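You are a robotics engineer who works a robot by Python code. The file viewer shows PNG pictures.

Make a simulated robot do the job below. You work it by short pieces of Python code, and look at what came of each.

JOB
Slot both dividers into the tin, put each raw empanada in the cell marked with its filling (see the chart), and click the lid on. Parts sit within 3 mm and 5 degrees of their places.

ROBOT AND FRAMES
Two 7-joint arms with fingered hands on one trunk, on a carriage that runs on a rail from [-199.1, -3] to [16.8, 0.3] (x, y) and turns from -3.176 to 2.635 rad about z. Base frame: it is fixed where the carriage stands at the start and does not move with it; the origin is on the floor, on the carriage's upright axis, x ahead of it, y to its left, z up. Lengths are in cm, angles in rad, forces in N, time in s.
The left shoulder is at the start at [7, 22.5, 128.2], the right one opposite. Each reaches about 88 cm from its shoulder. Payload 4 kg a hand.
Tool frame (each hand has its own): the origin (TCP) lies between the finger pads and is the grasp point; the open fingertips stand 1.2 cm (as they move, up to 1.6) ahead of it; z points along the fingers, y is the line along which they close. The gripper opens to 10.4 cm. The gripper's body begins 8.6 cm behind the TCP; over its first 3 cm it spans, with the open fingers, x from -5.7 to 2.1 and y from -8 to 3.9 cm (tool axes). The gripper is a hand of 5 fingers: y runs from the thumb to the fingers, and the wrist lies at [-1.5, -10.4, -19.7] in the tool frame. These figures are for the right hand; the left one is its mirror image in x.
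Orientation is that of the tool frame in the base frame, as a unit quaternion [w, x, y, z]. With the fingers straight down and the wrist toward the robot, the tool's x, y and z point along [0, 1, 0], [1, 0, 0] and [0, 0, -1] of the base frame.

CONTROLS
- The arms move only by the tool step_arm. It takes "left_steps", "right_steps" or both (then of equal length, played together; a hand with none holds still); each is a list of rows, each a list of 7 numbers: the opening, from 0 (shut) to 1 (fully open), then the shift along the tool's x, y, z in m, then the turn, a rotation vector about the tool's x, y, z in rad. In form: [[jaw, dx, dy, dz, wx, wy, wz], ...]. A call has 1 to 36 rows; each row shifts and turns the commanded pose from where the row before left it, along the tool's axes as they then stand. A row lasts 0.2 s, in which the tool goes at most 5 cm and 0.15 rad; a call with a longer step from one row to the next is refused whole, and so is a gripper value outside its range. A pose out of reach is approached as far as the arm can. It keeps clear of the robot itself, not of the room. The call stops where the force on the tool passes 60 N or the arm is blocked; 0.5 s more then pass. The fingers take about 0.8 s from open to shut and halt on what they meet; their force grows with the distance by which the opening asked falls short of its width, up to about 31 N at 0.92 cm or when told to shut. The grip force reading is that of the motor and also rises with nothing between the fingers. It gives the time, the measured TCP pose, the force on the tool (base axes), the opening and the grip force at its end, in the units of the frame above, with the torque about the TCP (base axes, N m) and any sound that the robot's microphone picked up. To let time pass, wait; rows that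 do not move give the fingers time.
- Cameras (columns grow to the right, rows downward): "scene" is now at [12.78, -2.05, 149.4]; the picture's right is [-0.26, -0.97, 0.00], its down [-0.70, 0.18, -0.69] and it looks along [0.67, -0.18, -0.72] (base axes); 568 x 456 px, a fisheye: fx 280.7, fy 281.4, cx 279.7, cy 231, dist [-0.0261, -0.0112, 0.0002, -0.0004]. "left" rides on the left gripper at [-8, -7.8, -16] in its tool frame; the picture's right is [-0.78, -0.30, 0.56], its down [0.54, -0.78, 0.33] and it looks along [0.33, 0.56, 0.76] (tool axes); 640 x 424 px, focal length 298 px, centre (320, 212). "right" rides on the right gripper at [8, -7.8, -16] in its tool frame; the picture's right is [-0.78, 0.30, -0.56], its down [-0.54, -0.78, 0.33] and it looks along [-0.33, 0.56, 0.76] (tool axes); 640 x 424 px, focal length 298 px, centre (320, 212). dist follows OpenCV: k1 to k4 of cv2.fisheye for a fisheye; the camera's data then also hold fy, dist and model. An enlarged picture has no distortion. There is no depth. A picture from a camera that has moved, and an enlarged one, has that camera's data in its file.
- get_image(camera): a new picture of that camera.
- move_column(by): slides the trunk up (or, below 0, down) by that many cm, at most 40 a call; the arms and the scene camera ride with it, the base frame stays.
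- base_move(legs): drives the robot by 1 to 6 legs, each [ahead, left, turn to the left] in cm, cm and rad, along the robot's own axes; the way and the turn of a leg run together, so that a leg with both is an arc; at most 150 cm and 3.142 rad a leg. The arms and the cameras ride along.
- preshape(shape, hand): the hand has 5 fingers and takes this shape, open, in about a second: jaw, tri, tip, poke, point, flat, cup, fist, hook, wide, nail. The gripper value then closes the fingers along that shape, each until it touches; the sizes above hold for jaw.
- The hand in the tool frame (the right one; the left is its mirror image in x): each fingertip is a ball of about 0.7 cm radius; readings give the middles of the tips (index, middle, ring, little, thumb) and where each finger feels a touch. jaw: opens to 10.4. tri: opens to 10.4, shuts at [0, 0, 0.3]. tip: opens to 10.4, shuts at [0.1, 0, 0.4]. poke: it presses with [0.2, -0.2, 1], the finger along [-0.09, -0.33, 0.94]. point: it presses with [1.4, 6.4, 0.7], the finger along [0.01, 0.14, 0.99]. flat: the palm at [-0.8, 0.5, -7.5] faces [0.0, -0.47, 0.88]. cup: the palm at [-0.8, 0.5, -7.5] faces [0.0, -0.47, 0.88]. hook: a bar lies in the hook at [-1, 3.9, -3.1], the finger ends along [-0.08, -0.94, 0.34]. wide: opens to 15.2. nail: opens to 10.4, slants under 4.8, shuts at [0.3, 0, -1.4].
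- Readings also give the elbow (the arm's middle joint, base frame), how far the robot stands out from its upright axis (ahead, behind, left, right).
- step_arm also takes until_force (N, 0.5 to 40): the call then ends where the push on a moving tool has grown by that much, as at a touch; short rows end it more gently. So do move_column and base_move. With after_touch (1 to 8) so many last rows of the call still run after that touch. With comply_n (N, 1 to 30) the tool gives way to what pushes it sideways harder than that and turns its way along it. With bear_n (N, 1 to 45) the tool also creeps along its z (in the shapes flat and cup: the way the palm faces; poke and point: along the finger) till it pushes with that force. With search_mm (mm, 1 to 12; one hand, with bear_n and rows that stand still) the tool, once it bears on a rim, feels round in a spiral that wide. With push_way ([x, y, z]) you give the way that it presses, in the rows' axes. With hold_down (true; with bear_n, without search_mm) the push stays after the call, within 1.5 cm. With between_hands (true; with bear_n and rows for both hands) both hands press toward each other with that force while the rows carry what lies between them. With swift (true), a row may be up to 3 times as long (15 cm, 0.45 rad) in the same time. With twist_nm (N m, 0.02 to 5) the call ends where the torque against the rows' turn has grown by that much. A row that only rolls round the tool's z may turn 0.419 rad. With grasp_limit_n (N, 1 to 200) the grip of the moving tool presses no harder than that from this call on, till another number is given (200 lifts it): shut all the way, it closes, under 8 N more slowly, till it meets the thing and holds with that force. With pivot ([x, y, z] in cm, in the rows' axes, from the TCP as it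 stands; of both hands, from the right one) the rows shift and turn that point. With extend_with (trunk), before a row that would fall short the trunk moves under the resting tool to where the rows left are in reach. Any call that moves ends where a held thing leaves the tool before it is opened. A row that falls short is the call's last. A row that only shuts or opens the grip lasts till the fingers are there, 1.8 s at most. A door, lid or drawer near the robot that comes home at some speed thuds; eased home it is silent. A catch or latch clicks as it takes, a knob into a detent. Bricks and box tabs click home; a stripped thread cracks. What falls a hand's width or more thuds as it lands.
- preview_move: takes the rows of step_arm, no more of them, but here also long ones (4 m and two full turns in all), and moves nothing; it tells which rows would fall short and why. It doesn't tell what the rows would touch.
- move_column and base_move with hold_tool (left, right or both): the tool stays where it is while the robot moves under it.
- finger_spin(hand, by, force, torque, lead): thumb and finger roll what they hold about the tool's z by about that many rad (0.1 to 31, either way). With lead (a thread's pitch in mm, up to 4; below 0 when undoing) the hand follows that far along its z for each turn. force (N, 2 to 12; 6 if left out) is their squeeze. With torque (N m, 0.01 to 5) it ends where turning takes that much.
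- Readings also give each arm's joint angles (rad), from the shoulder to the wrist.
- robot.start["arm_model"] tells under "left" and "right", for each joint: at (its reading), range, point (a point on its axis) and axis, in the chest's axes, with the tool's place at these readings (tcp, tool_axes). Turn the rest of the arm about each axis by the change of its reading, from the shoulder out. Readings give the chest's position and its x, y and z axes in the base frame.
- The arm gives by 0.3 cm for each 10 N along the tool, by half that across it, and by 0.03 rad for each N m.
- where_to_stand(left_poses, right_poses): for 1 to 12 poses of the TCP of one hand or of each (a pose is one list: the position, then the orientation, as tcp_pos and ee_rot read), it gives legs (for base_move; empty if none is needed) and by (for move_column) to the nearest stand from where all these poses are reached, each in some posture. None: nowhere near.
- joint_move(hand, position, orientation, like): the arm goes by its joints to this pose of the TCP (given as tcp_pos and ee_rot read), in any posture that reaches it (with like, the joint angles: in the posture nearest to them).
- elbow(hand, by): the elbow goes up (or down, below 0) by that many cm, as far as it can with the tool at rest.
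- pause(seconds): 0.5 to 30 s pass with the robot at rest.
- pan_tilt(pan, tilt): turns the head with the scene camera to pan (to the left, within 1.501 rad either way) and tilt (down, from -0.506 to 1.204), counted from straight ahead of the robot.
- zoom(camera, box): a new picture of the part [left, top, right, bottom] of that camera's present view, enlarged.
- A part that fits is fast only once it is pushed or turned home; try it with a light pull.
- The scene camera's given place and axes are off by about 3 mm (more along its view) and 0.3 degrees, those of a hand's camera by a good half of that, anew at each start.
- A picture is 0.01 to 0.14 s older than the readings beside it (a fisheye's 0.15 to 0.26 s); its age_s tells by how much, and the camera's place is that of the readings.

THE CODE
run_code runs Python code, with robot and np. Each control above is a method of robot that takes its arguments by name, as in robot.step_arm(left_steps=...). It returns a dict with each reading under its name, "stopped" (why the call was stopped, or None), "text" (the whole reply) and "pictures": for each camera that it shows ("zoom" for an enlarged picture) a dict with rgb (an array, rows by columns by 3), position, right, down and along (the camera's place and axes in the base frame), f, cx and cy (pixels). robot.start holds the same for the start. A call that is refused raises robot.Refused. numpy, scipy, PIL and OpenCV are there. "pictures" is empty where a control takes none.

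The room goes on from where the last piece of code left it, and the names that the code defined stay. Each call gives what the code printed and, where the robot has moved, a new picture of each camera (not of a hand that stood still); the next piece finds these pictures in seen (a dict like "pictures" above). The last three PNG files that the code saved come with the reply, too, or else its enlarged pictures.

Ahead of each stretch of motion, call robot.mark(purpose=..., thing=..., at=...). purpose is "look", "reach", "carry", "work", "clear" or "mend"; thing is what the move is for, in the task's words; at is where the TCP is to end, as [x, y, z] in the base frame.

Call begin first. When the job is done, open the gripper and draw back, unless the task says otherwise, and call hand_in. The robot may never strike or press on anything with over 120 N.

Request:
begin()

```text
The code runs in /workdir/runs/start0.
time_s: 0.0
left_tcp_pos: [51.07, -9.5, 126.82]
left_ee_rot: [0.0, 0.706, 0.708, 0.0]
left_force: [0.4, 0.4, -0.1]
left_ft_torque: [-0.02, 0.01, -0.02]
left_gripper_width: 10.39
left_finger_force: 0.1
left_shape: jaw
left_fingertips: [[-0.57, 5.8, 0.29], [1.12, 5.91, 0.41], [2.88, 5.99, -0.02], [4.26, 5.77, -1.87], [0.01, -5.91, 0.22]]
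left_joint angles: [1.906, 0.08, -1.388, 1.592, 1.26, -1.728, 1.459]
left_elbow: [38.89, 23.25, 140.1]
right_tcp_pos: [38.33, -49.26, 111.57]
right_ee_rot: [0.0, 0.707, 0.707, 0.0]
right_force: [-1.0, 0.0, -0.8]
right_ft_torque: [-0.03, -0.02, -0.02]
right_gripper_width: 10.36
right_finger_force: 0.1
right_shape: jaw
right_fingertips: [[0.66, 5.86, 0.28], [-1.06, 5.88, 0.46], [-2.85, 5.86, 0.02], [-4.36, 5.67, -1.91], [0.03, -6.01, 0.2]]
right_joint angles: [-0.019, 2.56, -0.805, 2.136, 0.735, 0.218, 1.471]
right_elbow: [8.59, -42.47, 155.65]
trunk travel left (down, up): [-77.7, 16.3]
robot x, y, heading: [0.35, 0.04, 0.001]
stands out: [58.8, 221.3, 29.1, 55.6]
chest position: [-0.08, 0.05, 128.12]
chest axes: [[1.0, 0.0, 0.0], [0.0, 1.0, 0.0], [0.0, 0.0, 1.0]]
head pan, tilt: [-0.258, 0.806]
at 0 s; pictures: scene, right, left
```

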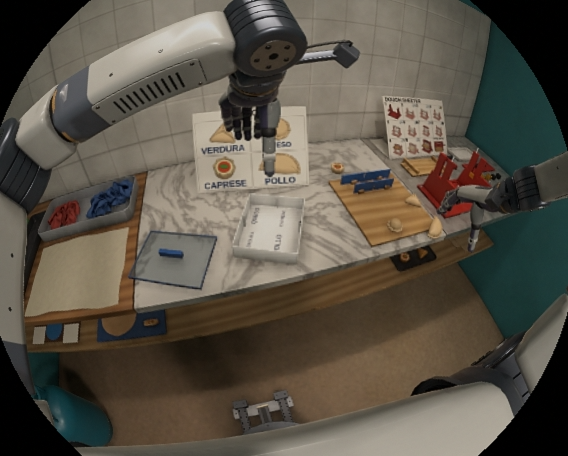

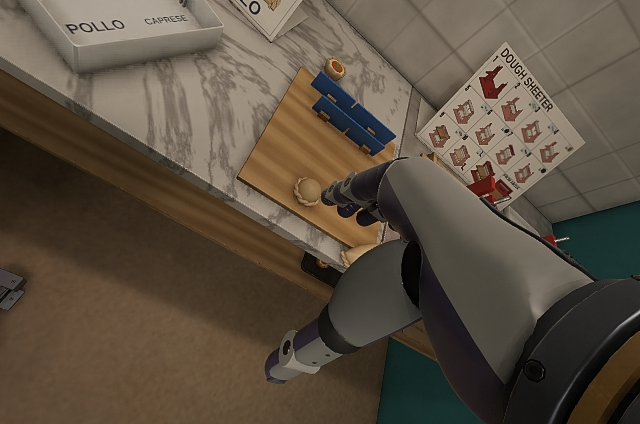

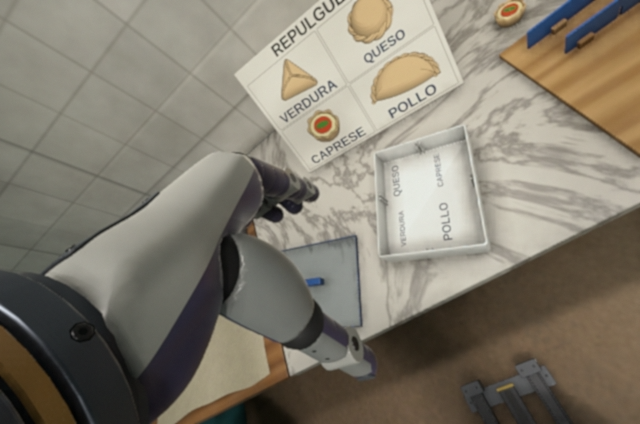

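```python
import json
print(robot.start.keys())
for k,v in robot.start['pictures'].items():
    print(k,{a:(b if a!='rgb' else b.shape) for a,b in v.items()})
print(robot.start['arm_model'])
z1=robot.zoom(camera='scene',box=[220,180,320,270])
z2=robot.zoom(camera='scene',box=[320,150,460,260])
z3=robot.zoom(camera='scene',box=[120,215,230,300])
print({a:(b if a!='rgb' else b.shape) for a,b in z1['pictures']['zoom'].items()})
print(z1['text'])
```

```text
dict_keys(['stopped', 'text', 'time_s', 'left_tcp_pos', 'left_ee_rot', 'left_force', 'left_ft_torque', 'left_gripper_width', 'left_finger_force', 'left_shape', 'left_fingertips', 'left_joint angles', 'left_elbow', 'right_tcp_pos', 'right_ee_rot', 'right_force', 'right_ft_torque', 'right_gripper_width', 'right_finger_force', 'right_shape', 'right_fingertips', 'right_joint angles', 'right_elbow', 'trunk travel left (down, up)', 'robot x, y, heading', 'stands out', 'chest position', 'chest axes', 'head pan, tilt', 'pictures', 'arm_model'])
scene {'position': array([ 12.78,  -2.05, 149.4 ]), 'right': array([-0.2558, -0.9667,  0.    ]), 'down': array([-0.6977,  0.1846, -0.6922]), 'along': array([ 0.6692, -0.1771, -0.7217]), 'f': 280.7, 'cx': 279.7, 'cy': 231.0, 'fy': 281.4, 'dist': array([-0.0261, -0.0112,  0.0002, -0.0004]), 'model': 'fisheye', 'age_s': 0.211, 'rgb': (456, 568, 3)}
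right {'position': array([ 30.67, -41.31, 127.74]), 'right': array([ 0.2959, -0.7768,  0.5558]), 'down': array([-0.7772, -0.5341, -0.3327]), 'along': array([ 0.5553, -0.3336, -0.7618]), 'f': 297.6, 'cx': 320.0, 'cy': 212.0, 'age_s': 0.025, 'rgb': (424, 640, 3)}
left {'position': array([ 43.41, -17.6 , 142.71]), 'right': array([-0.2971, -0.7765, -0.5557]), 'down': array([-0.7771,  0.5348, -0.3317]), 'along': array([ 0.5549,  0.3333, -0.7623]), 'f': 297.6, 'cx': 320.0, 'cy': 212.0, 'age_s': 0.031, 'rgb': (424, 640, 3)}
{'left': {'at': [1.9059, 0.08098, -1.38771, 1.59174, 1.26065, -1.72735, 1.45857], 'range': [[-1.15192, 2.96706], [-0.40143, 2.56563], [-2.56563, 2.56563], [0.03491, 2.51327], [-2.86234, 2.86234], [-2.00713, 2.00713], [-3.00197, 3.00197]], 'point': [[7.0, 15.5, 0.0], [7.0, 22.5, 0.0], [16.6, 23.32, 3.34], [39.03, 23.29, 11.54], [40.87, 13.36, 14.16], [40.77, -8.0, 18.32], [44.08, -8.0, 13.93]], 'axis': [[0.0, -1.0, 0.0], [-0.3289, 0.0, 0.9444], [-0.9413, -0.0808, -0.3278], [0.3373, -0.1815, -0.9237], [0.0046, 0.9815, -0.1912], [-0.7936, -0.1128, -0.598], [-0.6018, -0.0004, 0.7987]], 'slides': [False, False, False, False, False, False, False], 'tcp': [51.21, -9.5, -1.4], 'tool_axes': [[-0.001, 1.0, -0.0002], [1.0, 0.001, -0.0001], [-0.0001, -0.0002, -1.0]]}, 'right': {'at': [-0.01868, 2.55987, -0.80495, 2.13576, 0.73548, 0.21729, 1.47184], 'range': [[-1.15192, 2.96706], [-0.40143, 2.56563], [-2.56563, 2.56563], [0.03491, 2.51327], [-2.86234, 2.86234], [-2.00713, 2.00713], [-3.00197, 3.00197]], 'point': [[7.0, -15.5, 0.0], [7.0, -22.5, 0.0], [7.16, -28.11, 8.52], [8.9, -42.39, 27.59], [15.5, -46.16, 20.44], [27.92, -50.82, 3.2], [31.23, -50.82, -1.2]], 'axis': [[0.0, -1.0, 0.0], [-0.9998, 0.0, 0.0186], [0.0156, -0.5494, 0.8354], [0.7278, 0.5791, 0.3673], [0.5707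, -0.2145, -0.7926], [0.7948, -0.0983, 0.5989], [0.6018, 0.0, -0.7986]], 'slides': [False, False, False, False, False, False, False], 'tcp': [38.36, -49.33, -16.53], 'tool_axes': [[-0.0003, 1.0, -0.0002], [1.0, 0.0003, 0.0], [0.0, -0.0002, -1.0]]}}
{'position': array([ 12.78,  -2.05, 149.4 ]), 'right': array([-0.2558, -0.9667,  0.    ]), 'down': array([-0.6977,  0.1846, -0.6922]), 'along': array([ 0.6692, -0.1771, -0.7217]), 'f': 1555.5, 'cx': 340.2, 'cy': 318.4, 'age_s': 0.211, 'rgb': (568, 568, 3)}
5.54 times; it has an f, cx and cy of its own
at 0 s; pictures: 002_zoom.png, 003_zoom.png, 004_zoom.png
```

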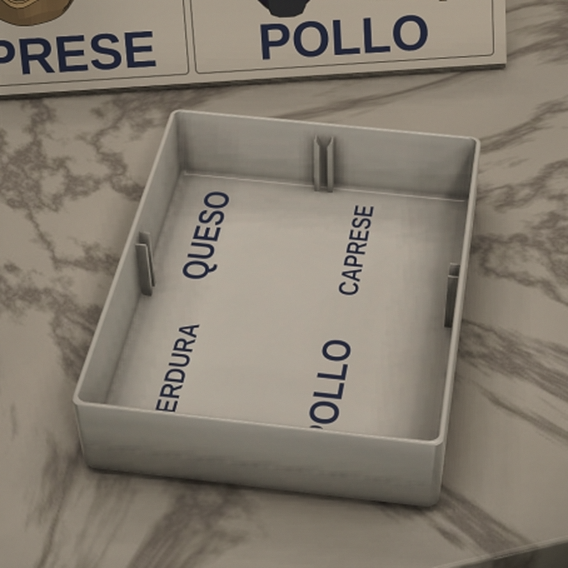

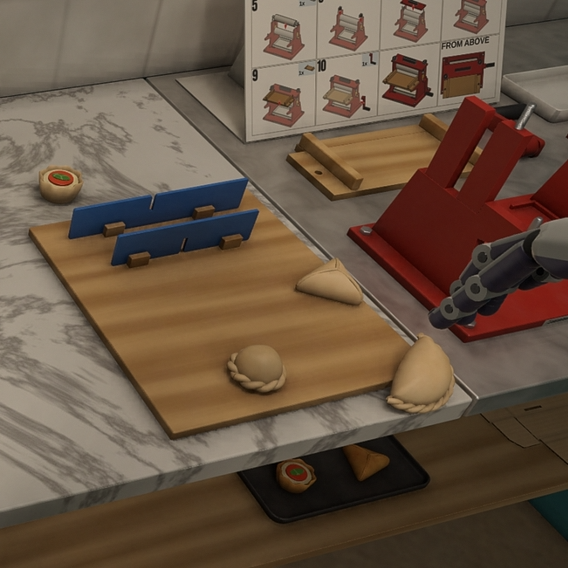

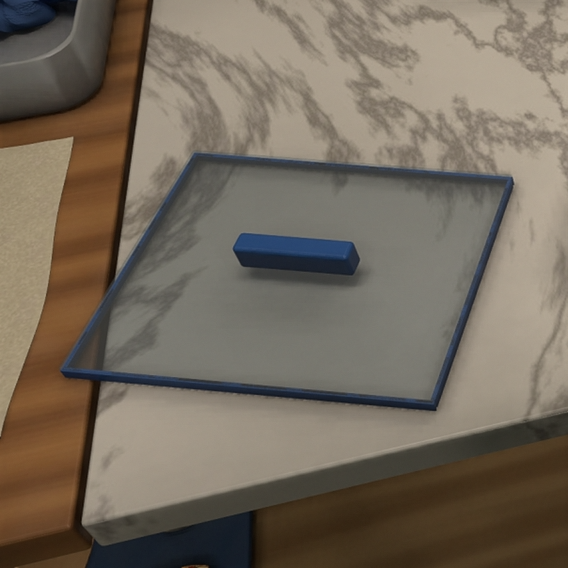

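```python
import cv2, os
from PIL import Image
from scipy.spatial.transform import Rotation as Rot
np.set_printoptions(precision=3,suppress=True)
P={}
P['s_tin']=z1['pictures']['zoom'];P['s_board']=z2['pictures']['zoom'];P['s_lid']=z3['pictures']['zoom']
for k in ['scene','left','right']: P[k+'0']=robot.start['pictures'][k]
def zoom(name,cam,box):
    r=robot.zoom(camera=cam,box=box); P[name]=r['pictures']['zoom']; p=P[name]; print(name,p['rgb'].shape,p['f'],p['cx'],p['cy']); return p
def ray(p,u,v):
    if isinstance(p,str): p=P[p]
    if p.get('model')=='fisheye':
        K=np.array([[p['f'],0,p['cx']],[0,p['fy'],p['cy']],[0,0,1]])
        x,y=cv2.fisheye.undistortPoints(np.array([[[u,v]]],float),K,np.array(p['dist']))[0,0]
    else:
        x=(u-p['cx'])/p['f'];y=(v-p['cy'])/p.get('fy',p['f'])
    d=x*np.array(p['right'])+y*np.array(p['down'])+np.array(p['along'])
    return np.array(p['position'],float),d/np.linalg.norm(d)
def onz(p,u,v,z):
    o,d=ray(p,u,v); return o+d*(z-o[2])/d[2]
def proj(p,X):
    if isinstance(p,str): p=P[p]
    X=np.atleast_2d(X)-p['position']
    c=np.stack([X@p['right'],X@p['down'],X@p['along']],1)
    if p.get('model')=='fisheye':
        K=np.array([[p['f'],0,p['cx']],[0,p['fy'],p['cy']],[0,0,1]])
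        return cv2.fisheye.distortPoints((c[:,:2]/c[:,2:])[None],K,np.array(p['dist']))[0]
    return np.stack([c[:,0]/c[:,2]*p['f']+p['cx'],c[:,1]/c[:,2]*p.get('fy',p['f'])+p['cy']],1)
def tri(*obs):
    A=np.zeros((3,3));b=np.zeros(3);rs=[]
    for p,u,v in obs:
        o,d=ray(p,u,v);M=np.eye(3)-np.outer(d,d);A+=M;b+=M@o;rs.append((o,M))
    X=np.linalg.solve(A,b)
    return X,np.array([np.linalg.norm(M@(X-o)) for o,M in rs])
zoom('l_tin','left',[360,115,510,275])
zoom('r_div','right',[290,50,410,170])
zoom('l_chart','left',[230,0,470,180])
```

```text
l_tin (424, 640, 3) 788.7 15.2 257.1
r_div (424, 640, 3) 1051.6 214.0 572.4
l_chart (424, 640, 3) 701.1 249.3 499.4
at 0 s; pictures: 005_zoom.png, 006_zoom.png, 007_zoom.png
```

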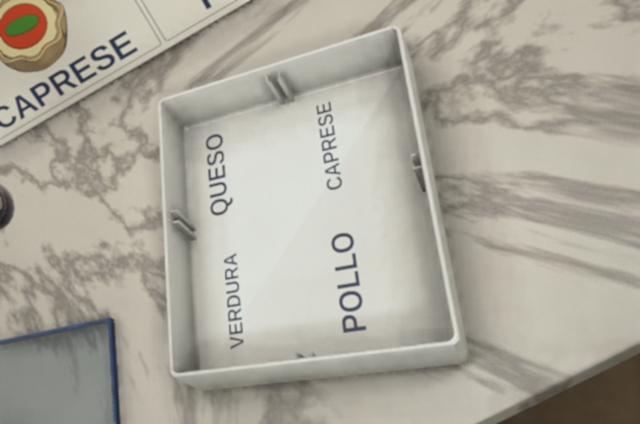

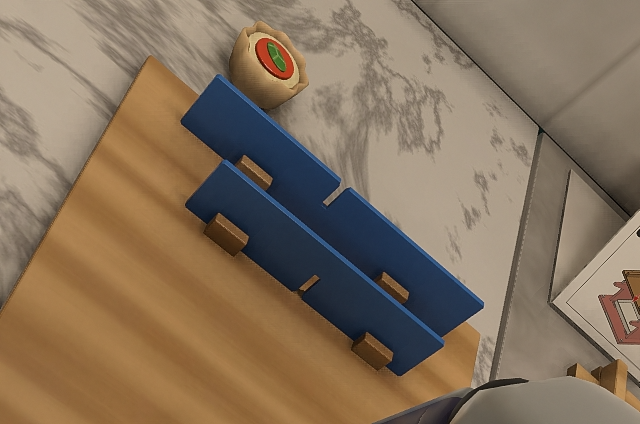

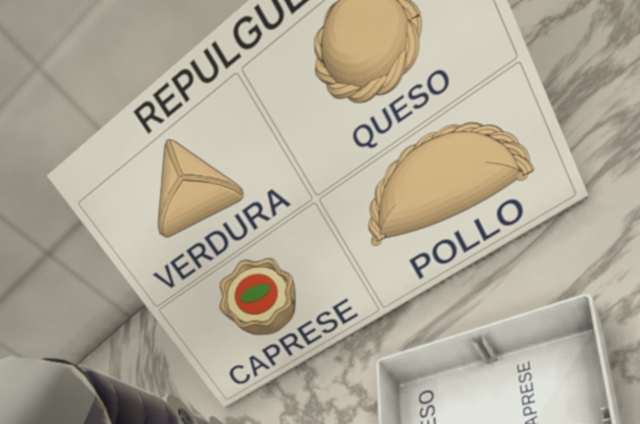

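```python
for n,a,b in [('FL',(174,111),(161,100)),('FR',(479,138),(399,27)),('NR',(444,441),(461,341)),('NL',(75,401),(172,375))]:
    print(n,tri(('s_tin',*a),('l_tin',*b)))
for n,a,b in [('A top L',(75,208),(220,74)),('A top R',(248,179),(484,304)),('A bot L',(69,238),(181,122)),('B top L',(116,236),(226,160)),('B top R',(258,209),(444,342)),('B bot L',(111,265),(185,206)),('B bot R',(249,239),(400,376)),('board',(29,230),(150,55)),('capr',(60,178),(274,58))]:
    print(n,tri(('s_board',*a),('r_div',*b)))
zoom('r_tin','right',[0,0,240,90])
zoom('s_div','scene',[335,160,400,205])
zoom('s_emp','scene',[380,185,455,245])
```

```text
FL (array([ 87.269, -11.706,  89.65 ]), array([0.451, 0.451]))
FR (array([ 78.894, -28.362,  90.887]), array([0.4, 0.4]))
NR (array([ 57.849, -19.567,  90.574]), array([0.358, 0.358]))
NL (array([65.273, -2.525, 90.148]), array([0.359, 0.359]))
A top L (array([ 89.55 , -46.749,  89.765]), array([0.226, 0.226]))
A top R (array([ 89.978, -69.681,  89.72 ]), array([0.147, 0.147]))
A bot L (array([ 89.487, -46.727,  85.457]), array([0.27, 0.27]))
B top L (array([ 84.26 , -49.579,  89.117]), array([0.136, 0.136]))
B top R (array([ 84.075, -67.424,  89.65 ]), array([0.209, 0.209]))
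B bot L (array([ 83.626, -49.486,  85.277]), array([0.272, 0.272]))
B bot R (array([ 83.716, -67.452,  85.609]), array([0.195, 0.195]))
board (array([ 92.725, -42.919,  85.243]), array([0.119, 0.119]))
capr (array([100.041, -49.855,  86.713]), array([0.265, 0.265]))
r_tin (424, 640, 3) 793.7 853.3 565.3
s_div (568, 568, 3) 2092.5 -419.6 672.9
s_emp (568, 568, 3) 1549.4 -581.7 389.0
at 0 s; pictures: 008_zoom.png, 009_zoom.png, 010_zoom.png
```

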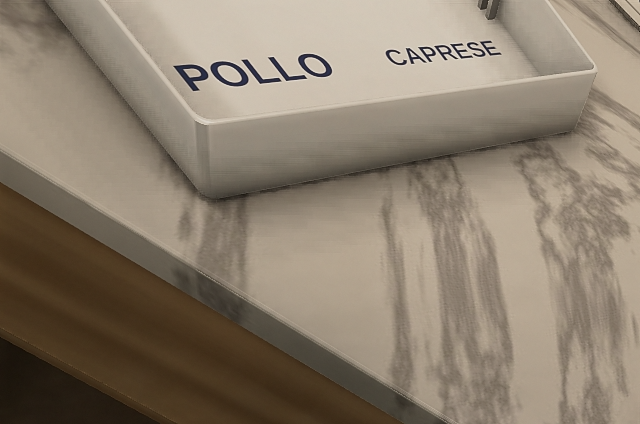

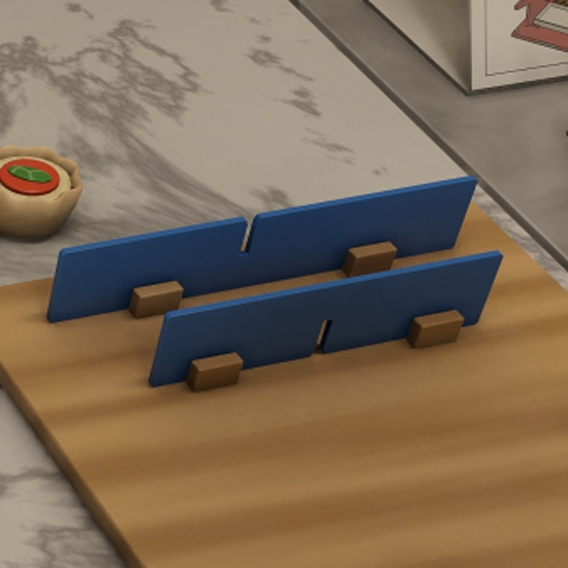

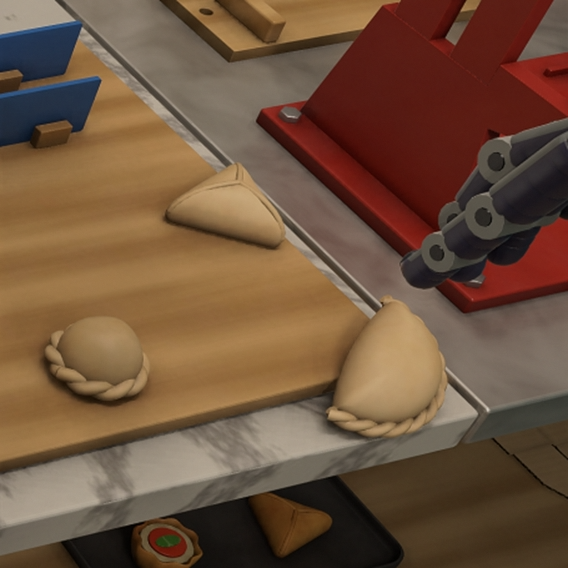

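```python
for n,a,b in [('FR',(479,138),(596,69)),('NR',(444,441),(204,122)),('NRbot',(438,506),(207,198))]:
    print(n,tri(('s_tin',*a),('r_tin',*b)))
print('FR3',tri(('s_tin',479,138),('r_tin',596,69),('l_tin',399,27)))
print('NR3',tri(('s_tin',444,441),('r_tin',204,122),('l_tin',461,341)))
for z in (89.5,90,90.5):
  for p,pts in (('s_tin',[(174,111),(479,138),(444,441),(75,401),(324,138),(143,235),(455,267)]),('l_tin',[(161,100),(399,27),(461,341),(172,375),(272,75),(173,213),(414,158),(305,355)])):
    X=np.array([onz(p,*q,z) for q in pts]); print(z,p,'\n',X[:,:2].round(2).tolist(), [round(np.linalg.norm(X[i]-X[(i+1)%4]),2) for i in range(4)])
for p,pts in (('s_div',[(62,249),(245,218),(257,215),(475,178),(166,313),(501,252)]),('r_div',[(220,74),(341,181),(348,188),(484,304),(226,160),(444,342)])):
    print(p,np.array([onz(p,*q,89.5) for q in pts]))
print(tri(('s_div',321,352),('r_div',301,294)),tri(('s_div',326,320),('r_div',317,277)))
```

```text
FR (array([ 79.736, -28.3  ,  89.989]), array([0.272, 0.272]))
NR (array([ 58.136, -19.356,  90.155]), array([0.173, 0.173]))
NRbot (array([ 58.015, -19.264,  85.063]), array([0.186, 0.186]))
FR3 (array([ 79.179, -28.464,  90.381]), array([0.466, 0.245, 0.381]))
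NR3 (array([ 57.847, -19.573,  90.448]), array([0.383, 0.112, 0.342]))
89.5 s_tin 
 [[87.92, -11.42], [80.7, -28.64], [58.86, -19.57], [66.15, -2.25], [83.08, -19.65], [77.44, -7.69], [70.5, -23.87]] [np.float64(18.68), np.float64(23.65), np.float64(18.8), np.float64(23.62)]
89.5 l_tin 
 [[87.02, -12.06], [79.63, -29.0], [57.98, -19.93], [65.31, -2.67], [82.56, -20.24], [76.95, -8.39], [70.1, -24.32], [61.85, -11.56]] [np.float64(18.49), np.float64(23.48), np.float64(18.76), np.float64(23.65)]
90 s_tin 
 [[87.29, -11.34], [80.13, -28.42], [58.47, -19.42], [65.7, -2.24], [82.49, -19.5], [76.9, -7.64], [70.02, -23.69]] [np.float64(18.52), np.float64(23.45), np.float64(18.64), np.float64(23.43)]
90 l_tin 
 [[86.61, -12.11], [79.29, -28.9], [57.84, -19.91], [65.11, -2.81], [82.19, -20.22], [76.64, -8.47], [69.84, -24.26], [61.68, -11.62]] [np.float64(18.31), np.float64(23.25), np.float64(18.58), np.float64(23.43)]
90.5 s_tin 
 [[86.67, -11.26], [79.57, -28.2], [58.09, -19.28], [65.26, -2.24], [81.91, -19.35], [76.36, -7.59], [69.53, -23.5]] [np.float64(18.37), np.float64(23.26), np.float64(18.48), np.float64(23.23)]
90.5 l_tin 
 [[86.2, -12.16], [78.95, -28.79], [57.7, -19.89], [64.9, -2.95], [81.82, -20.19], [76.32, -8.56], [69.59, -24.2], [61.51, -11.67]] [np.float64(18.14), np.float64(23.03), np.float64(18.41), np.float64(23.2)]
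s_div [[ 90.212 -47.066  89.5  ]
 [ 90.34  -57.026  89.5  ]
 [ 90.426 -57.732  89.5  ]
 [ 90.593 -70.115  89.5  ]
 [ 84.107 -49.699  89.5  ]
 [ 84.459 -67.819  89.5  ]]
r_div [[ 89.552 -46.712  89.5  ]
 [ 89.64  -56.625  89.5  ]
 [ 89.579 -57.251  89.5  ]
 [ 90.06  -69.71   89.5  ]
 [ 83.502 -49.448  89.5  ]
 [ 83.937 -67.359  89.5  ]]
(array([ 83.466, -58.544,  85.742]), array([0.152, 0.152])) (array([ 83.739, -58.478,  87.417]), array([0.217, 0.217]))
at 0 s; pictures: none, as the robot has not moved
```

```python
print('lid',[onz('s_lid',*q,85.8).round(2) for q in [(194,153),(514,178),(437,409),(61,375)]])
X=np.array([onz('s_lid',*q,85.8) for q in [(194,153),(514,178),(437,409),(61,375)]]);print([np.linalg.norm(X[i]-X[(i+1)%4]) for i in range(4)],X.mean(0))
print('handle',[onz('s_lid',*q,87.5).round(2) for q in [(241,234),(353,242),(347,258),(234,250)]])
print('counter edge',onz('s_lid',104,530,85),onz('s_lid',567,408,85),onz('s_board',0,512,85),onz('s_board',476,397,85))
print('board',[onz('s_board',*q,85.7).round(2) for q in [(29,230),(172,433),(390,378)]])
print('pollo',[onz('s_emp',*q,86).round(2) for q in [(388,300),(330,416),(444,380),(385,432),(338,385)]])
print('queso',[onz('s_emp',*q,86.3).round(2) for q in [(46,352),(150,372),(100,398)]])
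print('verd',[onz('s_emp',*q,86.2).round(2) for q in [(167,213),(283,243),(240,170)]])
zoom('s_g1','scene',[262,190,292,220])
zoom('l_g1','left',[400,130,460,170])
zoom('r_emp','right',[280,160,400,290])
```

```text
lid [array([83.11, 24.86, 85.8 ]), array([74.36,  1.79, 85.8 ]), array([55.89,  8.49, 85.8 ]), array([64.55, 31.53, 85.8 ])]
[np.float64(24.675433304821013), np.float64(19.647451538718464), np.float64(24.620259335193108), np.float64(19.719846588785877)] [69.477 16.666 85.8  ]
handle [array([72.24, 20.41, 87.5 ]), array([69.54, 12.96, 87.5 ]), array([68.2 , 13.37, 87.5 ]), array([70.88, 20.8 , 87.5 ])]
counter edge [53.16  27.892 85.   ] [54.4    0.676 85.   ] [ 54.461 -24.844  85.   ] [ 55.467 -76.104  85.   ]
board [array([ 92.34, -42.71,  85.7 ]), array([ 58.46, -43.77,  85.7 ]), array([ 59.47, -68.75,  85.7 ])]
pollo [array([ 63.84, -75.75,  86.  ]), array([ 56.55, -66.22,  86.  ]), array([ 57.3 , -74.32,  86.  ]), array([ 54.73, -68.38,  86.  ]), array([ 58.5 , -68.22,  86.  ])]
queso [array([ 64.88, -53.34,  86.3 ]), array([ 61.91, -58.22,  86.3 ]), array([ 60.83, -54.34,  86.3 ])]
verd [array([ 74.19, -67.42,  86.2 ]), array([ 69.79, -72.71,  86.2 ]), array([ 76.82, -74.57,  86.2 ])]
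s_g1 (568, 568, 3) 2118.9 304.8 480.8
l_g1 (424, 640, 3) 3154.9 -846.0 869.2
r_emp (424, 640, 3) 970.7 254.8 169.6
at 0 s; pictures: 011_zoom.png, 012_zoom.png, 013_zoom.png
```

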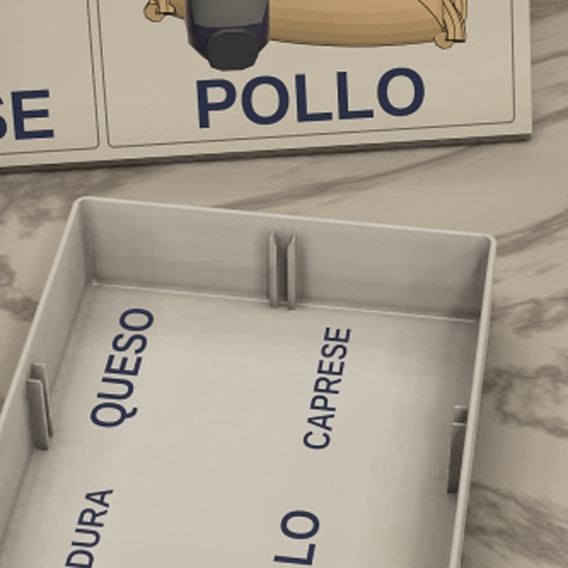

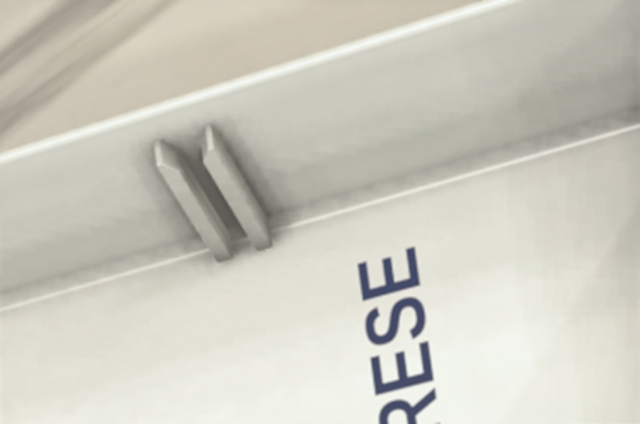

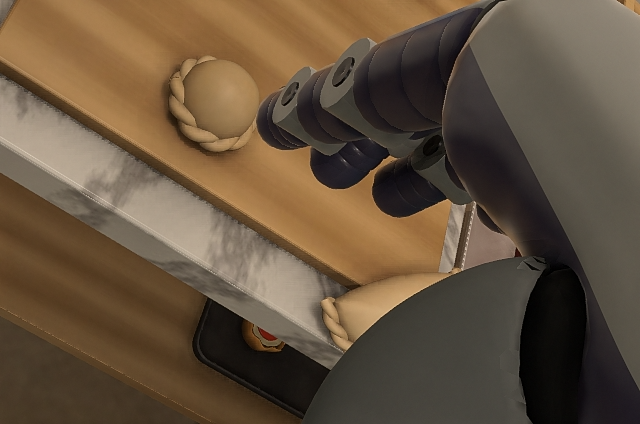

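```python
from scipy.optimize import least_squares
AM=robot.start['arm_model']
def fk(hand,q,allpts=False):
    m=AM[hand];R=np.eye(3);t=np.zeros(3);pts=[]
    for i in range(7):
        a=np.array(m['axis'][i]);a=a/np.linalg.norm(a);p=np.array(m['point'][i])
        pts.append(R@p+t)
        Ri=Rot.from_rotvec(a*(q[i]-m['at'][i])).as_matrix()
        t=R@(p-Ri@p)+t;R=R@Ri
    pos=R@np.array(m['tcp'])+t;Rt=R@np.array(m['tool_axes']).T
    return (pos,Rt,np.array(pts)) if allpts else (pos,Rt)
def Rz(a): return Rot.from_rotvec([0,0,a]).as_matrix()
R0=np.array([[0,1,0],[1,0,0],[0,0,-1.]]).T
def Rt(yaw_deg,tx=0,ty=0):
    return Rz(np.radians(yaw_deg))@R0@Rot.from_rotvec([np.radians(tx),0,0]).as_matrix()@Rot.from_rotvec([0,np.radians(ty),0]).as_matrix()
def q2R(q): return Rot.from_quat([q[1],q[2],q[3],q[0]]).as_matrix()
def R2q(R):
    q=Rot.from_matrix(R).as_quat();return [q[3],q[0],q[1],q[2]]
def ik(hand,pos,R,stand,q0,margin=0.05,w=0.02):
    x,y,h,z=stand
    pc=Rz(-h)@(np.array(pos,float)-np.array([x,y,z]));Rc=Rz(-h)@R
    rg=np.array(AM[hand]['range']);lo=rg[:,0]+margin;hi=rg[:,1]-margin
    q0=np.clip(q0,lo+1e-3,hi-1e-3)
    def f(q):
        p,Rr=fk(hand,q);return np.r_[p-pc,30*Rot.from_matrix(Rr@Rc.T).as_rotvec(),w*(q-q0)]
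    s=least_squares(f,q0,bounds=(lo,hi),max_nfev=60)
    return s.x,np.linalg.norm(s.fun[:6])
def ikbest(hand,pos,R,stand,n=8,seed=0):
    rg=np.array(AM[hand]['range']);rs=np.random.RandomState(seed);out=[]
    for i in range(n):
        q0=np.array([0.8,0.6,-0.5,1.2,0,0,0]) if i==0 else rg[:,0]+rs.rand(7)*(rg[:,1]-rg[:,0])
        q,e=ik(hand,pos,R,stand,q0)
        if e<0.2: out.append((np.min(np.minimum(q-rg[:,0],rg[:,1]-q)),q))
    out.sort(key=lambda a:-a[0]);return out
import time
t=time.time()
for hand in ('right','left'):
  for nm,pos,yaw in [('A pick0',(89.9,-58.4,88.5),1),('A pick180',(89.9,-58.4,88.5),181),('A put',(72.6,-15.7,88.5),-113),('A put180',(72.6,-15.7,88.5),67),('B pick',(83.8,-58.5,88.5),1),('B put',(73.8,-16.2,88.5),-23)]:
    pose=list(pos)+R2q(Rt(yaw))
    r=robot.where_to_stand(**{hand+'_poses':[pose]})
    print(hand,nm,r['text'])
print(time.time()-t)
```

```text
right A pick0 legs: None
by: None
right A pick180 legs: None
by: None
right A put legs: [[16.87, 0.26, 0.0], [0.0, 0.0, 0.262]]
by: 0.0
right A put180 legs: [[16.87, 0.26, 0.0]]
by: 0.0
right B pick legs: [[16.87, 0.26, 0.0], [0.0, 0.0, 0.262]]
by: -20.0
right B put legs: [[9.21, 0.14, 0.0]]
by: 0.0
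left A pick0 legs: None
by: None
left A pick180 legs: None
by: None
left A put legs: [[16.87, 0.26, 0.0], [0.0, 0.0, -0.524]]
by: 0.0
left A put180 legs: [[16.87, 0.26, 0.0], [0.0, 0.0, -0.524]]
by: -20.0
left B pick legs: [[16.87, 0.26, 0.0], [0.0, 0.0, -1.571]]
by: -20.0
left B put legs: [[16.87, 0.26, 0.0]]
by: -20.0
6.667788028717041
at 0 s; pictures: scene
```

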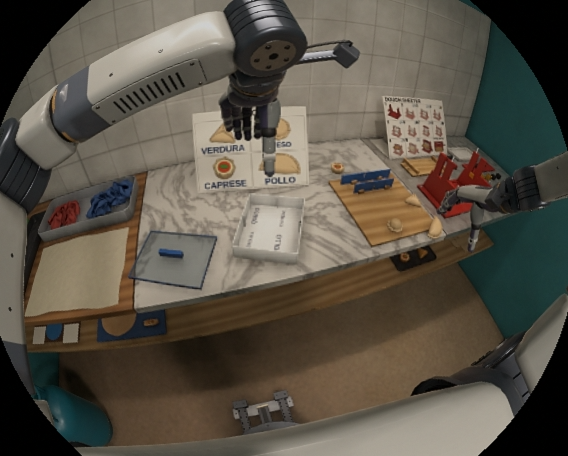

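```python
for q4 in [0.035,0.2,0.4,0.6,0.8,1.0]:
    q=np.array(AM['right']['at']);q[3]=q4
    p,R,pts=fk('right',q,True);print(q4,np.linalg.norm(pts[5]-pts[1]),np.linalg.norm(pts[6]-pts[5]), R.T@(pts[5]-p),R.T@(pts[6]-p))
print('zero',fk('right',np.zeros(7),True))
t=time.time()
for h in (0,0.26,0.5):
  for z in (128,118,108):
    o=ikbest('right',(89.9,-58.4,88.5),Rt(1),(16.8,0.3,h,z),n=5)
    print(h,z,[(round(a,2),b.round(2).tolist()) for a,b in o[:1]])
print(time.time()-t)
```

```text
0.035 66.06181465007344 5.506005811838559 [ -1.491 -10.44  -19.73 ] [ -1.491  -7.13  -15.33 ]
0.2 66.07121138460214 5.506005811838561 [ -1.491 -10.44  -19.73 ] [ -1.491  -7.13  -15.33 ]
0.4 65.48082872517806 5.506005811838562 [ -1.491 -10.44  -19.73 ] [ -1.491  -7.13  -15.33 ]
0.6 64.23681194509025 5.506005811838561 [ -1.491 -10.44  -19.73 ] [ -1.491  -7.13  -15.33 ]
0.8 62.351628352743205 5.506005811838555 [ -1.491 -10.44  -19.73 ] [ -1.491  -7.13  -15.33 ]
1.0 59.844176826756446 5.506005811838556 [ -1.491 -10.44  -19.73 ] [ -1.491  -7.13  -15.33 ]
zero (array([  3.49 , -21.003, -88.043]), array([[ 0.   ,  0.799, -0.602],
       [ 1.   , -0.   , -0.   ],
       [-0.   , -0.602, -0.799]]), array([[  7.   , -15.5  ,   0.   ],
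       [  7.   , -22.5  ,   0.   ],
       [  7.002, -22.495, -10.202],
       [  9.002, -22.497, -34.006],
       [  7.008, -22.491, -44.249],
       [  7.019, -22.497, -66.002],
       [  7.019, -22.493, -71.508]]))
0 128 []
0 118 []
0 108 []
0.26 128 []
0.26 118 [(np.float64(0.43), [1.41, 1.15, -1.8, 0.47, -0.86, 0.79, 2.48])]
0.26 108 [(np.float64(0.54), [1.12, 1.09, -0.35, 0.58, 1.07, -1.22, -0.51])]
0.5 128 []
0.5 118 [(np.float64(0.57), [1.3, 1.52, -1.8, 0.6, -0.71, 0.75, 2.4])]
0.5 108 [(np.float64(0.66), [0.76, 1.61, -0.83, 0.69, 1.96, -0.97, -0.53])]
8.253151416778564
at 0 s; pictures: none, as the robot has not moved
```

```python
print('chart BR',onz('s_tin',505,68,85), 'chart corners', tri(('scene0',307,183),('left0',465,82)),tri(('scene0',197,192),('left0',307,170)),tri(('scene0',193,113),('left0',235,74)))
def wrist(hand,pos,R): 
    return np.array(pos)+R@np.array([-1.49 if hand=='right' else 1.49,-10.44,-19.73])
def shoulder(hand,st): return np.array([st[0],st[1],st[3]])+Rz(st[2])@np.array([7,-22.5 if hand=='right' else 22.5,0])
for b in (-20,-10,0,10,20):
    R=Rt(1,0,b);w=wrist('right',(89.9,-58.4,88.5),R)
    R2=Rt(-113,0,b);w2=wrist('right',(72.6,-15.7,88.5),R2)
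    print(b,w,w2,[(h,round(np.linalg.norm(w-shoulder('right',(16.8,.3,h,110))),1),round(np.linalg.norm(w2-shoulder('right',(16.8,.3,h,110))),1)) for h in (0,0.2,0.4,0.6)])
for b in (5,10,15,20,-5,-10,-15,-20):
    pose=[89.9,-58.4,88.5]+R2q(Rt(1,0,b))
    r=robot.where_to_stand(right_poses=[pose]); 
    r2=robot.where_to_stand(right_poses=[pose,[72.6,-15.7,88.5]+R2q(Rt(-113,0,b))]); print(b,r['legs'],r['by'],r2['legs'],r2['by'])
```

```text
chart BR [ 92.391 -34.683  85.   ] chart corners (array([ 89.571, -33.694,  88.565]), array([1.003, 1.003])) (array([101.061,   7.377,  84.305]), array([0.368, 0.368])) (array([114.185,   4.247, 111.465]), array([0.561, 0.561]))
-20 [ 79.368 -53.235 107.55 ] [ 81.602  -8.18  107.55 ] [(0, np.float64(63.7), np.float64(59.5)), (0.2, np.float64(60.9), np.float64(54.9)), (0.4, np.float64(59.3), np.float64(50.6)), (0.6, np.float64(58.9), np.float64(46.8))]
-10 [ 79.427 -56.624 108.189] [ 78.482  -6.855 108.189] [(0, np.float64(65.4), np.float64(56.8)), (0.2, np.float64(62.8), np.float64(52.2)), (0.4, np.float64(61.4), np.float64(47.8)), (0.6, np.float64(61.2), np.float64(43.9))]
0 [ 79.488 -60.072 108.23 ] [ 75.308  -5.508 108.23 ] [(0, np.float64(67.4), np.float64(54.2)), (0.2, np.float64(64.9), np.float64(49.5)), (0.4, np.float64(63.7), np.float64(45.0)), (0.6, np.float64(63.6), np.float64(41.0))]
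10 [ 79.547 -63.475 107.672] [ 72.175  -4.178 107.672] [(0, np.float64(69.4), np.float64(51.7)), (0.2, np.float64(67.1), np.float64(47.0)), (0.4, np.float64(66.0), np.float64(42.4)), (0.6, np.float64(66.2), np.float64(38.3))]
20 [ 79.604 -66.729 106.531] [ 69.179  -2.906 106.531] [(0, np.float64(71.5), np.float64(49.4)), (0.2, np.float64(69.4), np.float64(44.7)), (0.4, np.float64(68.4), np.float64(40.2)), (0.6, np.float64(68.7), np.float64(35.9))]
5 None None None None
10 None None None None
15 None None None None
20 None None None None
-5 [[16.87, 0.26, 0.0], [0.0, 0.0, 0.524]] -20.0 [[16.87, 0.26, 0.0], [0.0, 0.0, 0.524]] -20.0
-10 [[16.87, 0.26, 0.0], [0.0, 0.0, 0.524]] -20.0 [[16.87, 0.26, 0.0], [0.0, 0.0, 0.262]] -20.0
-15 [[16.87, 0.26, 0.0], [0.0, 0.0, 0.524]] -20.0 [[16.87, 0.26, 0.0], [0.0, 0.0, 0.262]] -20.0
-20 [[16.87, 0.26, 0.0], [0.0, 0.0, 0.524]] -20.0 [[16.87, 0.26, 0.0], [0.0, 0.0, 0.524]] -20.0
at 0 s; pictures: scene
```

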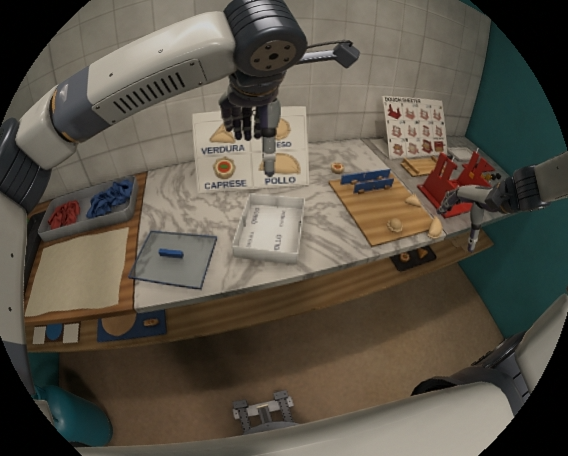

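```python
from scipy.spatial.transform import Slerp
from scipy.interpolate import PchipInterpolator
S=dict(robot.start)
def upd(r):
    global S
    S=dict(S);S.update({k:v for k,v in r.items() if k!='pictures'});return r
def pose(hand): return np.array(S[hand+'_tcp_pos'],float),q2R(S[hand+'_ee_rot'])
def rows_from(poses,jaws):
    rows=[]
    for (p0,Ra),(p1,Rb),j in zip(poses[:-1],poses[1:],jaws):
        rows.append([float(j)]+list(map(float,Ra.T@(p1-p0)/100))+list(map(float,Rot.from_matrix(Ra.T@Rb).as_rotvec())))
    return rows
def curve(wps,v=3.5,w=0.11,n=None,ease=True):
    # smooth curve through waypoints (pos,R); returns list of poses
    ps=np.array([a for a,b in wps],float);Rs=Rot.from_matrix([b for a,b in wps])
    seg=[max(np.linalg.norm(ps[i+1]-ps[i])/v,(Rs[i].inv()*Rs[i+1]).magnitude()/w,1e-3) for i in range(len(wps)-1)]
    t=np.r_[0,np.cumsum(seg)];pi=PchipInterpolator(t,ps);sl=Slerp(t,Rs)
    tt=np.linspace(0,t[-1],400);pp=pi(tt);rr=sl(np.clip(tt,0,t[-1]))
    c=np.r_[0,np.cumsum(np.maximum(np.linalg.norm(np.diff(pp,axis=0),axis=1)/v,(rr[:-1].inv()*rr[1:]).magnitude()/w)+1e-9)]
    if n is None: n=int(np.ceil(c[-1]))+(2 if ease and c[-1]>2 else 0)
    n=max(n,1);sp=np.ones(n)
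    if ease and n>=5: sp[0]=sp[-1]=0.35;sp[1]=sp[-2]=0.75
    s=np.r_[0,np.cumsum(sp)]/sp.sum()*c[-1];ti=np.clip(np.interp(s,c,tt),0,t[-1])
    return [(pi(a),sl(a).as_matrix()) for a in ti]
def mkrows(hand,wps,jaw,start=None,**k):
    ps=curve([start or pose(hand)]+[(np.array(a,float),b) for a,b in wps],**k)
    n=len(ps)-1
    jaws=np.linspace(jaw[0],jaw[1],n+1)[1:] if isinstance(jaw,tuple) else [jaw]*n
    return rows_from(ps,jaws)
def tonow(p,R,st):
    # a pose wanted at stand st, as the same chest-relative pose at the present stand
    x,y,h=S['robot x, y, heading'];cz=S['chest position'][2]
    T=Rz(h)@Rz(-st[2]);return T@(np.array(p,float)-np.array([st[0],st[1],st[3]]))+np.array([x,y,cz]),T@R
RA=Rt(1,0,-10);RAp=Rt(-113,0,-10)
for st in [(16.8,.3,.3,110),(16.8,.3,.4,110),(16.8,.3,.4,114),(16.8,.3,.5,112)]:
    W=[((89.9,-58.4,95),RA),((89.9,-58.4,88.5),RA),((89.9,-58.4,96),RA),((81,-38,99),Rt(-50,0,-10)),((72.6,-15.7,96),RAp),((72.6,-15.7,88.3),RAp)]
    ps=[pose('right')]+[tonow(a,b,st) for a,b in W]
    L=[((62,26,108),Rt(-45))]*6
    pl=[pose('left')]+[tonow(a,b,st) for a,b in L]
    r=robot.preview_move(right_steps=rows_from(ps,[1]*6),left_steps=rows_from(pl,[1]*6))
    print(st,r['text'])
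```

```text
(16.8, 0.3, 0.3, 110) right hand would fall short: row 4, 5, 6 (row 4: joint 2, 7 at its end (1 is at the shoulder); short by 14.2 cm and 0.576 rad; another posture of the arm reaches the last pose; with extend_with the robot looks for a place from which the rows are in reach)
left fingertips at the last pose, as now bent (base frame): [[53.5, 5.9, 125.8], [55.0, 6.6, 125.7], [56.6, 7.3, 126.1], [57.8, 8.3, 128.0], [48.5, 16.5, 125.9]]
right fingertips at the last pose, as now bent (base frame): [[45.7, -36.5, 106.1], [44.3, -35.5, 106.3], [43.1, -34.5, 107.0], [42.3, -33.6, 109.1], [52.8, -27.2, 106.3]]
(16.8, 0.3, 0.4, 110) right hand would fall short: row 4, 5, 6 (row 4: joint 2, 7 at its end (1 is at the shoulder); short by 12.9 cm and 0.524 rad; another posture of the arm reaches the last pose; with extend_with the robot looks for a place from which the rows are in reach)
left fingertips at the last pose, as now bent (base frame): [[53.8, 0.6, 125.8], [55.4, 1.1, 125.7], [57.0, 1.7, 126.1], [58.3, 2.5, 128.0], [49.9, 11.6, 125.9]]
right fingertips at the last pose, as now bent (base frame): [[41.8, -40.9, 106.1], [40.6, -39.7, 106.3], [39.4, -38.6, 107.0], [38.8, -37.6, 109.1], [49.8, -32.3, 106.3]]
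(16.8, 0.3, 0.4, 114) right hand would fall short: row 4, 5, 6 (row 4: joint 2, 7 at its end (1 is at the shoulder); short by 12.3 cm and 0.489 rad; another posture of the arm reaches the last pose; with extend_with the robot looks for a place from which the rows are in reach)
left fingertips at the last pose, as now bent (base frame): [[53.8, 0.6, 121.8], [55.4, 1.1, 121.7], [57.0, 1.7, 122.1], [58.3, 2.5, 124.0], [49.9, 11.6, 121.9]]
right fingertips at the last pose, as now bent (base frame): [[41.8, -40.9, 102.1], [40.6, -39.7, 102.3], [39.4, -38.6, 103.0], [38.8, -37.6, 105.1], [49.8, -32.3, 102.3]]
(16.8, 0.3, 0.5, 112) right hand would fall short: row 4, 5, 6 (row 4: joint 2, 7 at its end (1 is at the shoulder); short by 11.3 cm and 0.454 rad; another posture of the arm reaches the last pose; with extend_with the robot looks for a place from which the rows are in reach)
left fingertips at the last pose, as now bent (base frame): [[53.6, -4.8, 123.8], [55.2, -4.4, 123.7], [56.9, -4.0, 124.1], [58.2, -3.3, 126.0], [50.8, 6.6, 123.9]]
right fingertips at the last pose, as now bent (base frame): [[37.5, -44.8, 104.1], [36.4, -43.5, 104.3], [35.4, -42.3, 105.0], [34.8, -41.3, 107.1], [46.3, -37.1, 104.3]]
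at 0 s; pictures: scene
```

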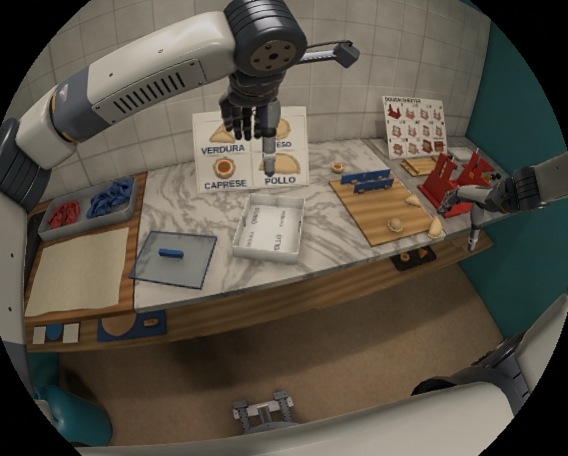

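```python
def axes0(hand):
    m=AM[hand];R=np.eye(3);out=[]
    for i in range(7):
        a=np.array(m['axis'][i]);a=a/np.linalg.norm(a);out.append(R@a)
        R=R@Rot.from_rotvec(a*(0-m['at'][i])).as_matrix()
    return np.round(out,2),R@np.array(m['tool_axes']).T
for h in('right','left'): print(h,*axes0(h),sep='\n')
```

```text
right
[[ 0. -1.  0.]
 [-1.  0. -0.]
 [ 0. -0. -1.]
 [ 0. -1.  0.]
 [ 0. -0. -1.]
 [ 0. -1.  0.]
 [ 0. -0. -1.]]
[[ 0.     0.799 -0.602]
 [ 1.    -0.    -0.   ]
 [-0.    -0.602 -0.799]]
left
[[ 0. -1.  0.]
 [ 1.  0.  0.]
 [-0.  0.  1.]
 [ 0. -1.  0.]
 [-0.  0.  1.]
 [ 0. -1. -0.]
 [-0. -0.  1.]]
[[-0.     0.799 -0.602]
 [ 1.     0.    -0.   ]
 [ 0.    -0.602 -0.799]]
at 0 s; pictures: none, as the robot has not moved
```

```python
import warnings;warnings.filterwarnings('ignore')
RT0={h:axes0(h)[1] for h in('right','left')}
def Ry(a): return Rot.from_rotvec([0,a,0]).as_matrix()
E0=np.array([2.0,0,-34.0]);F0=np.array([-2.0,0,-32.0])
def srs(hand,pos,R,st,psi):
    # psi: elbow swivel, 0 = up, + = outward
    x,y,h,z=st;sg=1 if hand=='right' else -1
    Rc=Rz(-h)@R;w=Rz(-h)@(wrist(hand,pos,R)-shoulder(hand,st));d=np.linalg.norm(w)
    a=np.linalg.norm(E0);b=np.linalg.norm(F0)
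    if d>a+b-0.02: return []
    q4=np.arccos((d*d-a*a-b*b)/(2*a*b))+np.arctan2(2,34)+np.arctan2(2,32)
    wl=E0+Ry(-q4)@F0;n=w/d
    up=np.array([0,0,1.])-n*n[2];up/=np.linalg.norm(up);out=np.cross(n,up)*sg
    e=np.cos(psi)*up+np.sin(psi)*out
    nl=wl/np.linalg.norm(wl);el=E0-nl*(E0@nl);el/=np.linalg.norm(el)
    R3=np.array([n,e,np.cross(n,e)]).T@np.array([nl,el,np.cross(nl,el)])
    A=Rot.from_matrix(R3).as_euler('YXZ');sols=[]
    wr=lambda v:(v+np.pi)%(2*np.pi)-np.pi
    for A_ in (A,np.array([A[0]+np.pi,np.pi-A[1],A[2]+np.pi])):
        q1,q2,q3=wr(-A_[0]),wr(-sg*A_[1]),wr(-sg*A_[2])
        B=Rot.from_matrix((R3@Ry(-q4)).T@Rc@RT0[hand].T).as_euler('ZYZ')
        for B_ in (B,np.array([B[0]+np.pi,-B[1],B[2]+np.pi])):
            q=np.array([q1,q2,q3,q4,wr(-sg*B_[0]),-B_[1],wr(-sg*B_[2])])
            rg=np.array(AM[hand]['range']);m=np.minimum(q-rg[:,0],rg[:,1]-q)
            if m.min()>0: sols.append((m.min(),q,shoulder(hand,st)+Rz(h)@R3@E0))
    return sols
def stand(): return (*S['robot x, y, heading'],S['chest position'][2])
print(srs('right',*pose('right'),stand(),0.6))
st=(16.8,.3,.35,112)
for nm,p,R in [('pre',(89.9,-58.4,95),RA),('pick',(89.9,-58.4,88.5),RA),('mid',(81,-38,99),Rt(-50,0,-10)),('above',(72.6,-15.7,96),RAp),('put',(72.6,-15.7,88.3),RAp)]:
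    print(nm)
    for psi in (-30,0,30,60,90,120,150):
        for m,q,e in srs('right',p,R,st,np.radians(psi)):
            if q[5]<0: print('  ',psi,round(m,2),q.round(2),e.round(0),np.linalg.norm(Rz(st[2])@fk('right',q)[0]+[st[0],st[1],st[3]]-p).round(2))
```

```text
[(np.float64(0.10012553695302406), array([ 0.164,  2.432, -0.806,  2.145,  2.762, -0.177, -0.642]), array([  4.715, -45.696, 152.873])), (np.float64(0.13336570994192387), array([ 0.164,  2.432, -0.806,  2.145, -0.379,  0.177,  2.5  ]), array([  4.715, -45.696, 152.873]))]
pre
   -30 0.38 [ 2.12  0.72  2.19  0.86 -1.99 -0.78 -1.31] [ 59. -33. 124.] 0.02
   -30 0.13 [-1.03  2.42 -0.95  0.86 -1.99 -0.78 -1.31] [ 59. -33. 124.] 0.01
   0 0.05 [ 2.33  0.87  2.52  0.86 -2.65 -0.62 -1.07] [ 56. -38. 125.] 0.02
   0 0.21 [-0.81  2.27 -0.62  0.86 -2.65 -0.62 -1.07] [ 56. -38. 125.] 0.01
   30 0.02 [-0.65  2.08 -0.28  0.86  2.84 -0.59 -0.68] [ 52. -43. 124.] 0.01
   60 0.52 [-0.63  1.87  0.18  0.86  2.14 -0.73 -0.39] [ 49. -46. 119.] 0.0
   90 0.73 [ 1.86  1.43 -1.84  0.86  1.6  -0.94 -0.3 ] [ 49. -48. 113.] 0.01
   120 0.83 [ 0.85  1.32 -0.37  0.86  1.15 -1.16 -0.35] [ 50. -46. 107.] 0.01
   150 0.66 [ 0.79  1.11  0.17  0.86  0.72 -1.34 -0.49] [ 53. -43. 103.] 0.01
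pick
   -30 0.27 [ 1.99  0.76  2.3   0.86 -1.9  -0.7  -1.4 ] [ 60. -34. 120.] 0.02
   0 0.19 [-0.96  2.22 -0.51  0.86 -2.57 -0.53 -1.17] [ 57. -39. 122.] 0.01
   30 0.02 [-0.83  2.02 -0.14  0.86  2.85 -0.5  -0.72] [ 53. -43. 120.] 0.01
   60 0.23 [-0.92  1.81  0.42  0.86  2.1  -0.64 -0.39] [ 50. -46. 116.] 0.0
   90 0.82 [ 1.18  1.42 -1.21  0.86  1.56 -0.85 -0.31] [ 49. -47. 110.] 0.01
   120 0.82 [ 0.6   1.25 -0.16  0.86  1.12 -1.07 -0.37] [ 49. -46. 104.] 0.01
   150 0.77 [ 0.63  1.05  0.29  0.86  0.7  -1.24 -0.52] [ 52. -42. 100.] 0.01
mid
   30 0.1 [-0.38  2.47 -0.2   1.71  1.68 -0.98  1.56] [ 49. -35. 136.] 0.01
   60 0.48 [-0.36  2.09  0.15  1.71  1.35 -1.39  1.53] [ 49. -43. 127.] 0.01
   90 0.24 [ 2.11  1.38 -1.99  1.71  1.02 -1.76  1.38] [ 50. -47. 116.] 0.01
   90 0.12 [-1.03  1.76  1.15  1.71  1.02 -1.76  1.38] [ 50. -47. 116.] 0.01
above
   60 0.09 [ 2.15  0.74 -2.32  1.6   2.02 -1.91  2.89] [ 60. -31. 125.] 0.02
   60 0.09 [-1.    2.4   0.82  1.6   2.02 -1.91  2.89] [ 60. -31. 125.] 0.02
put
   60 0.07 [ 1.97  0.75 -2.3   1.6   1.93 -1.8   2.93] [ 62. -31. 121.] 0.02
at 0 s; pictures: none, as the robot has not moved
```

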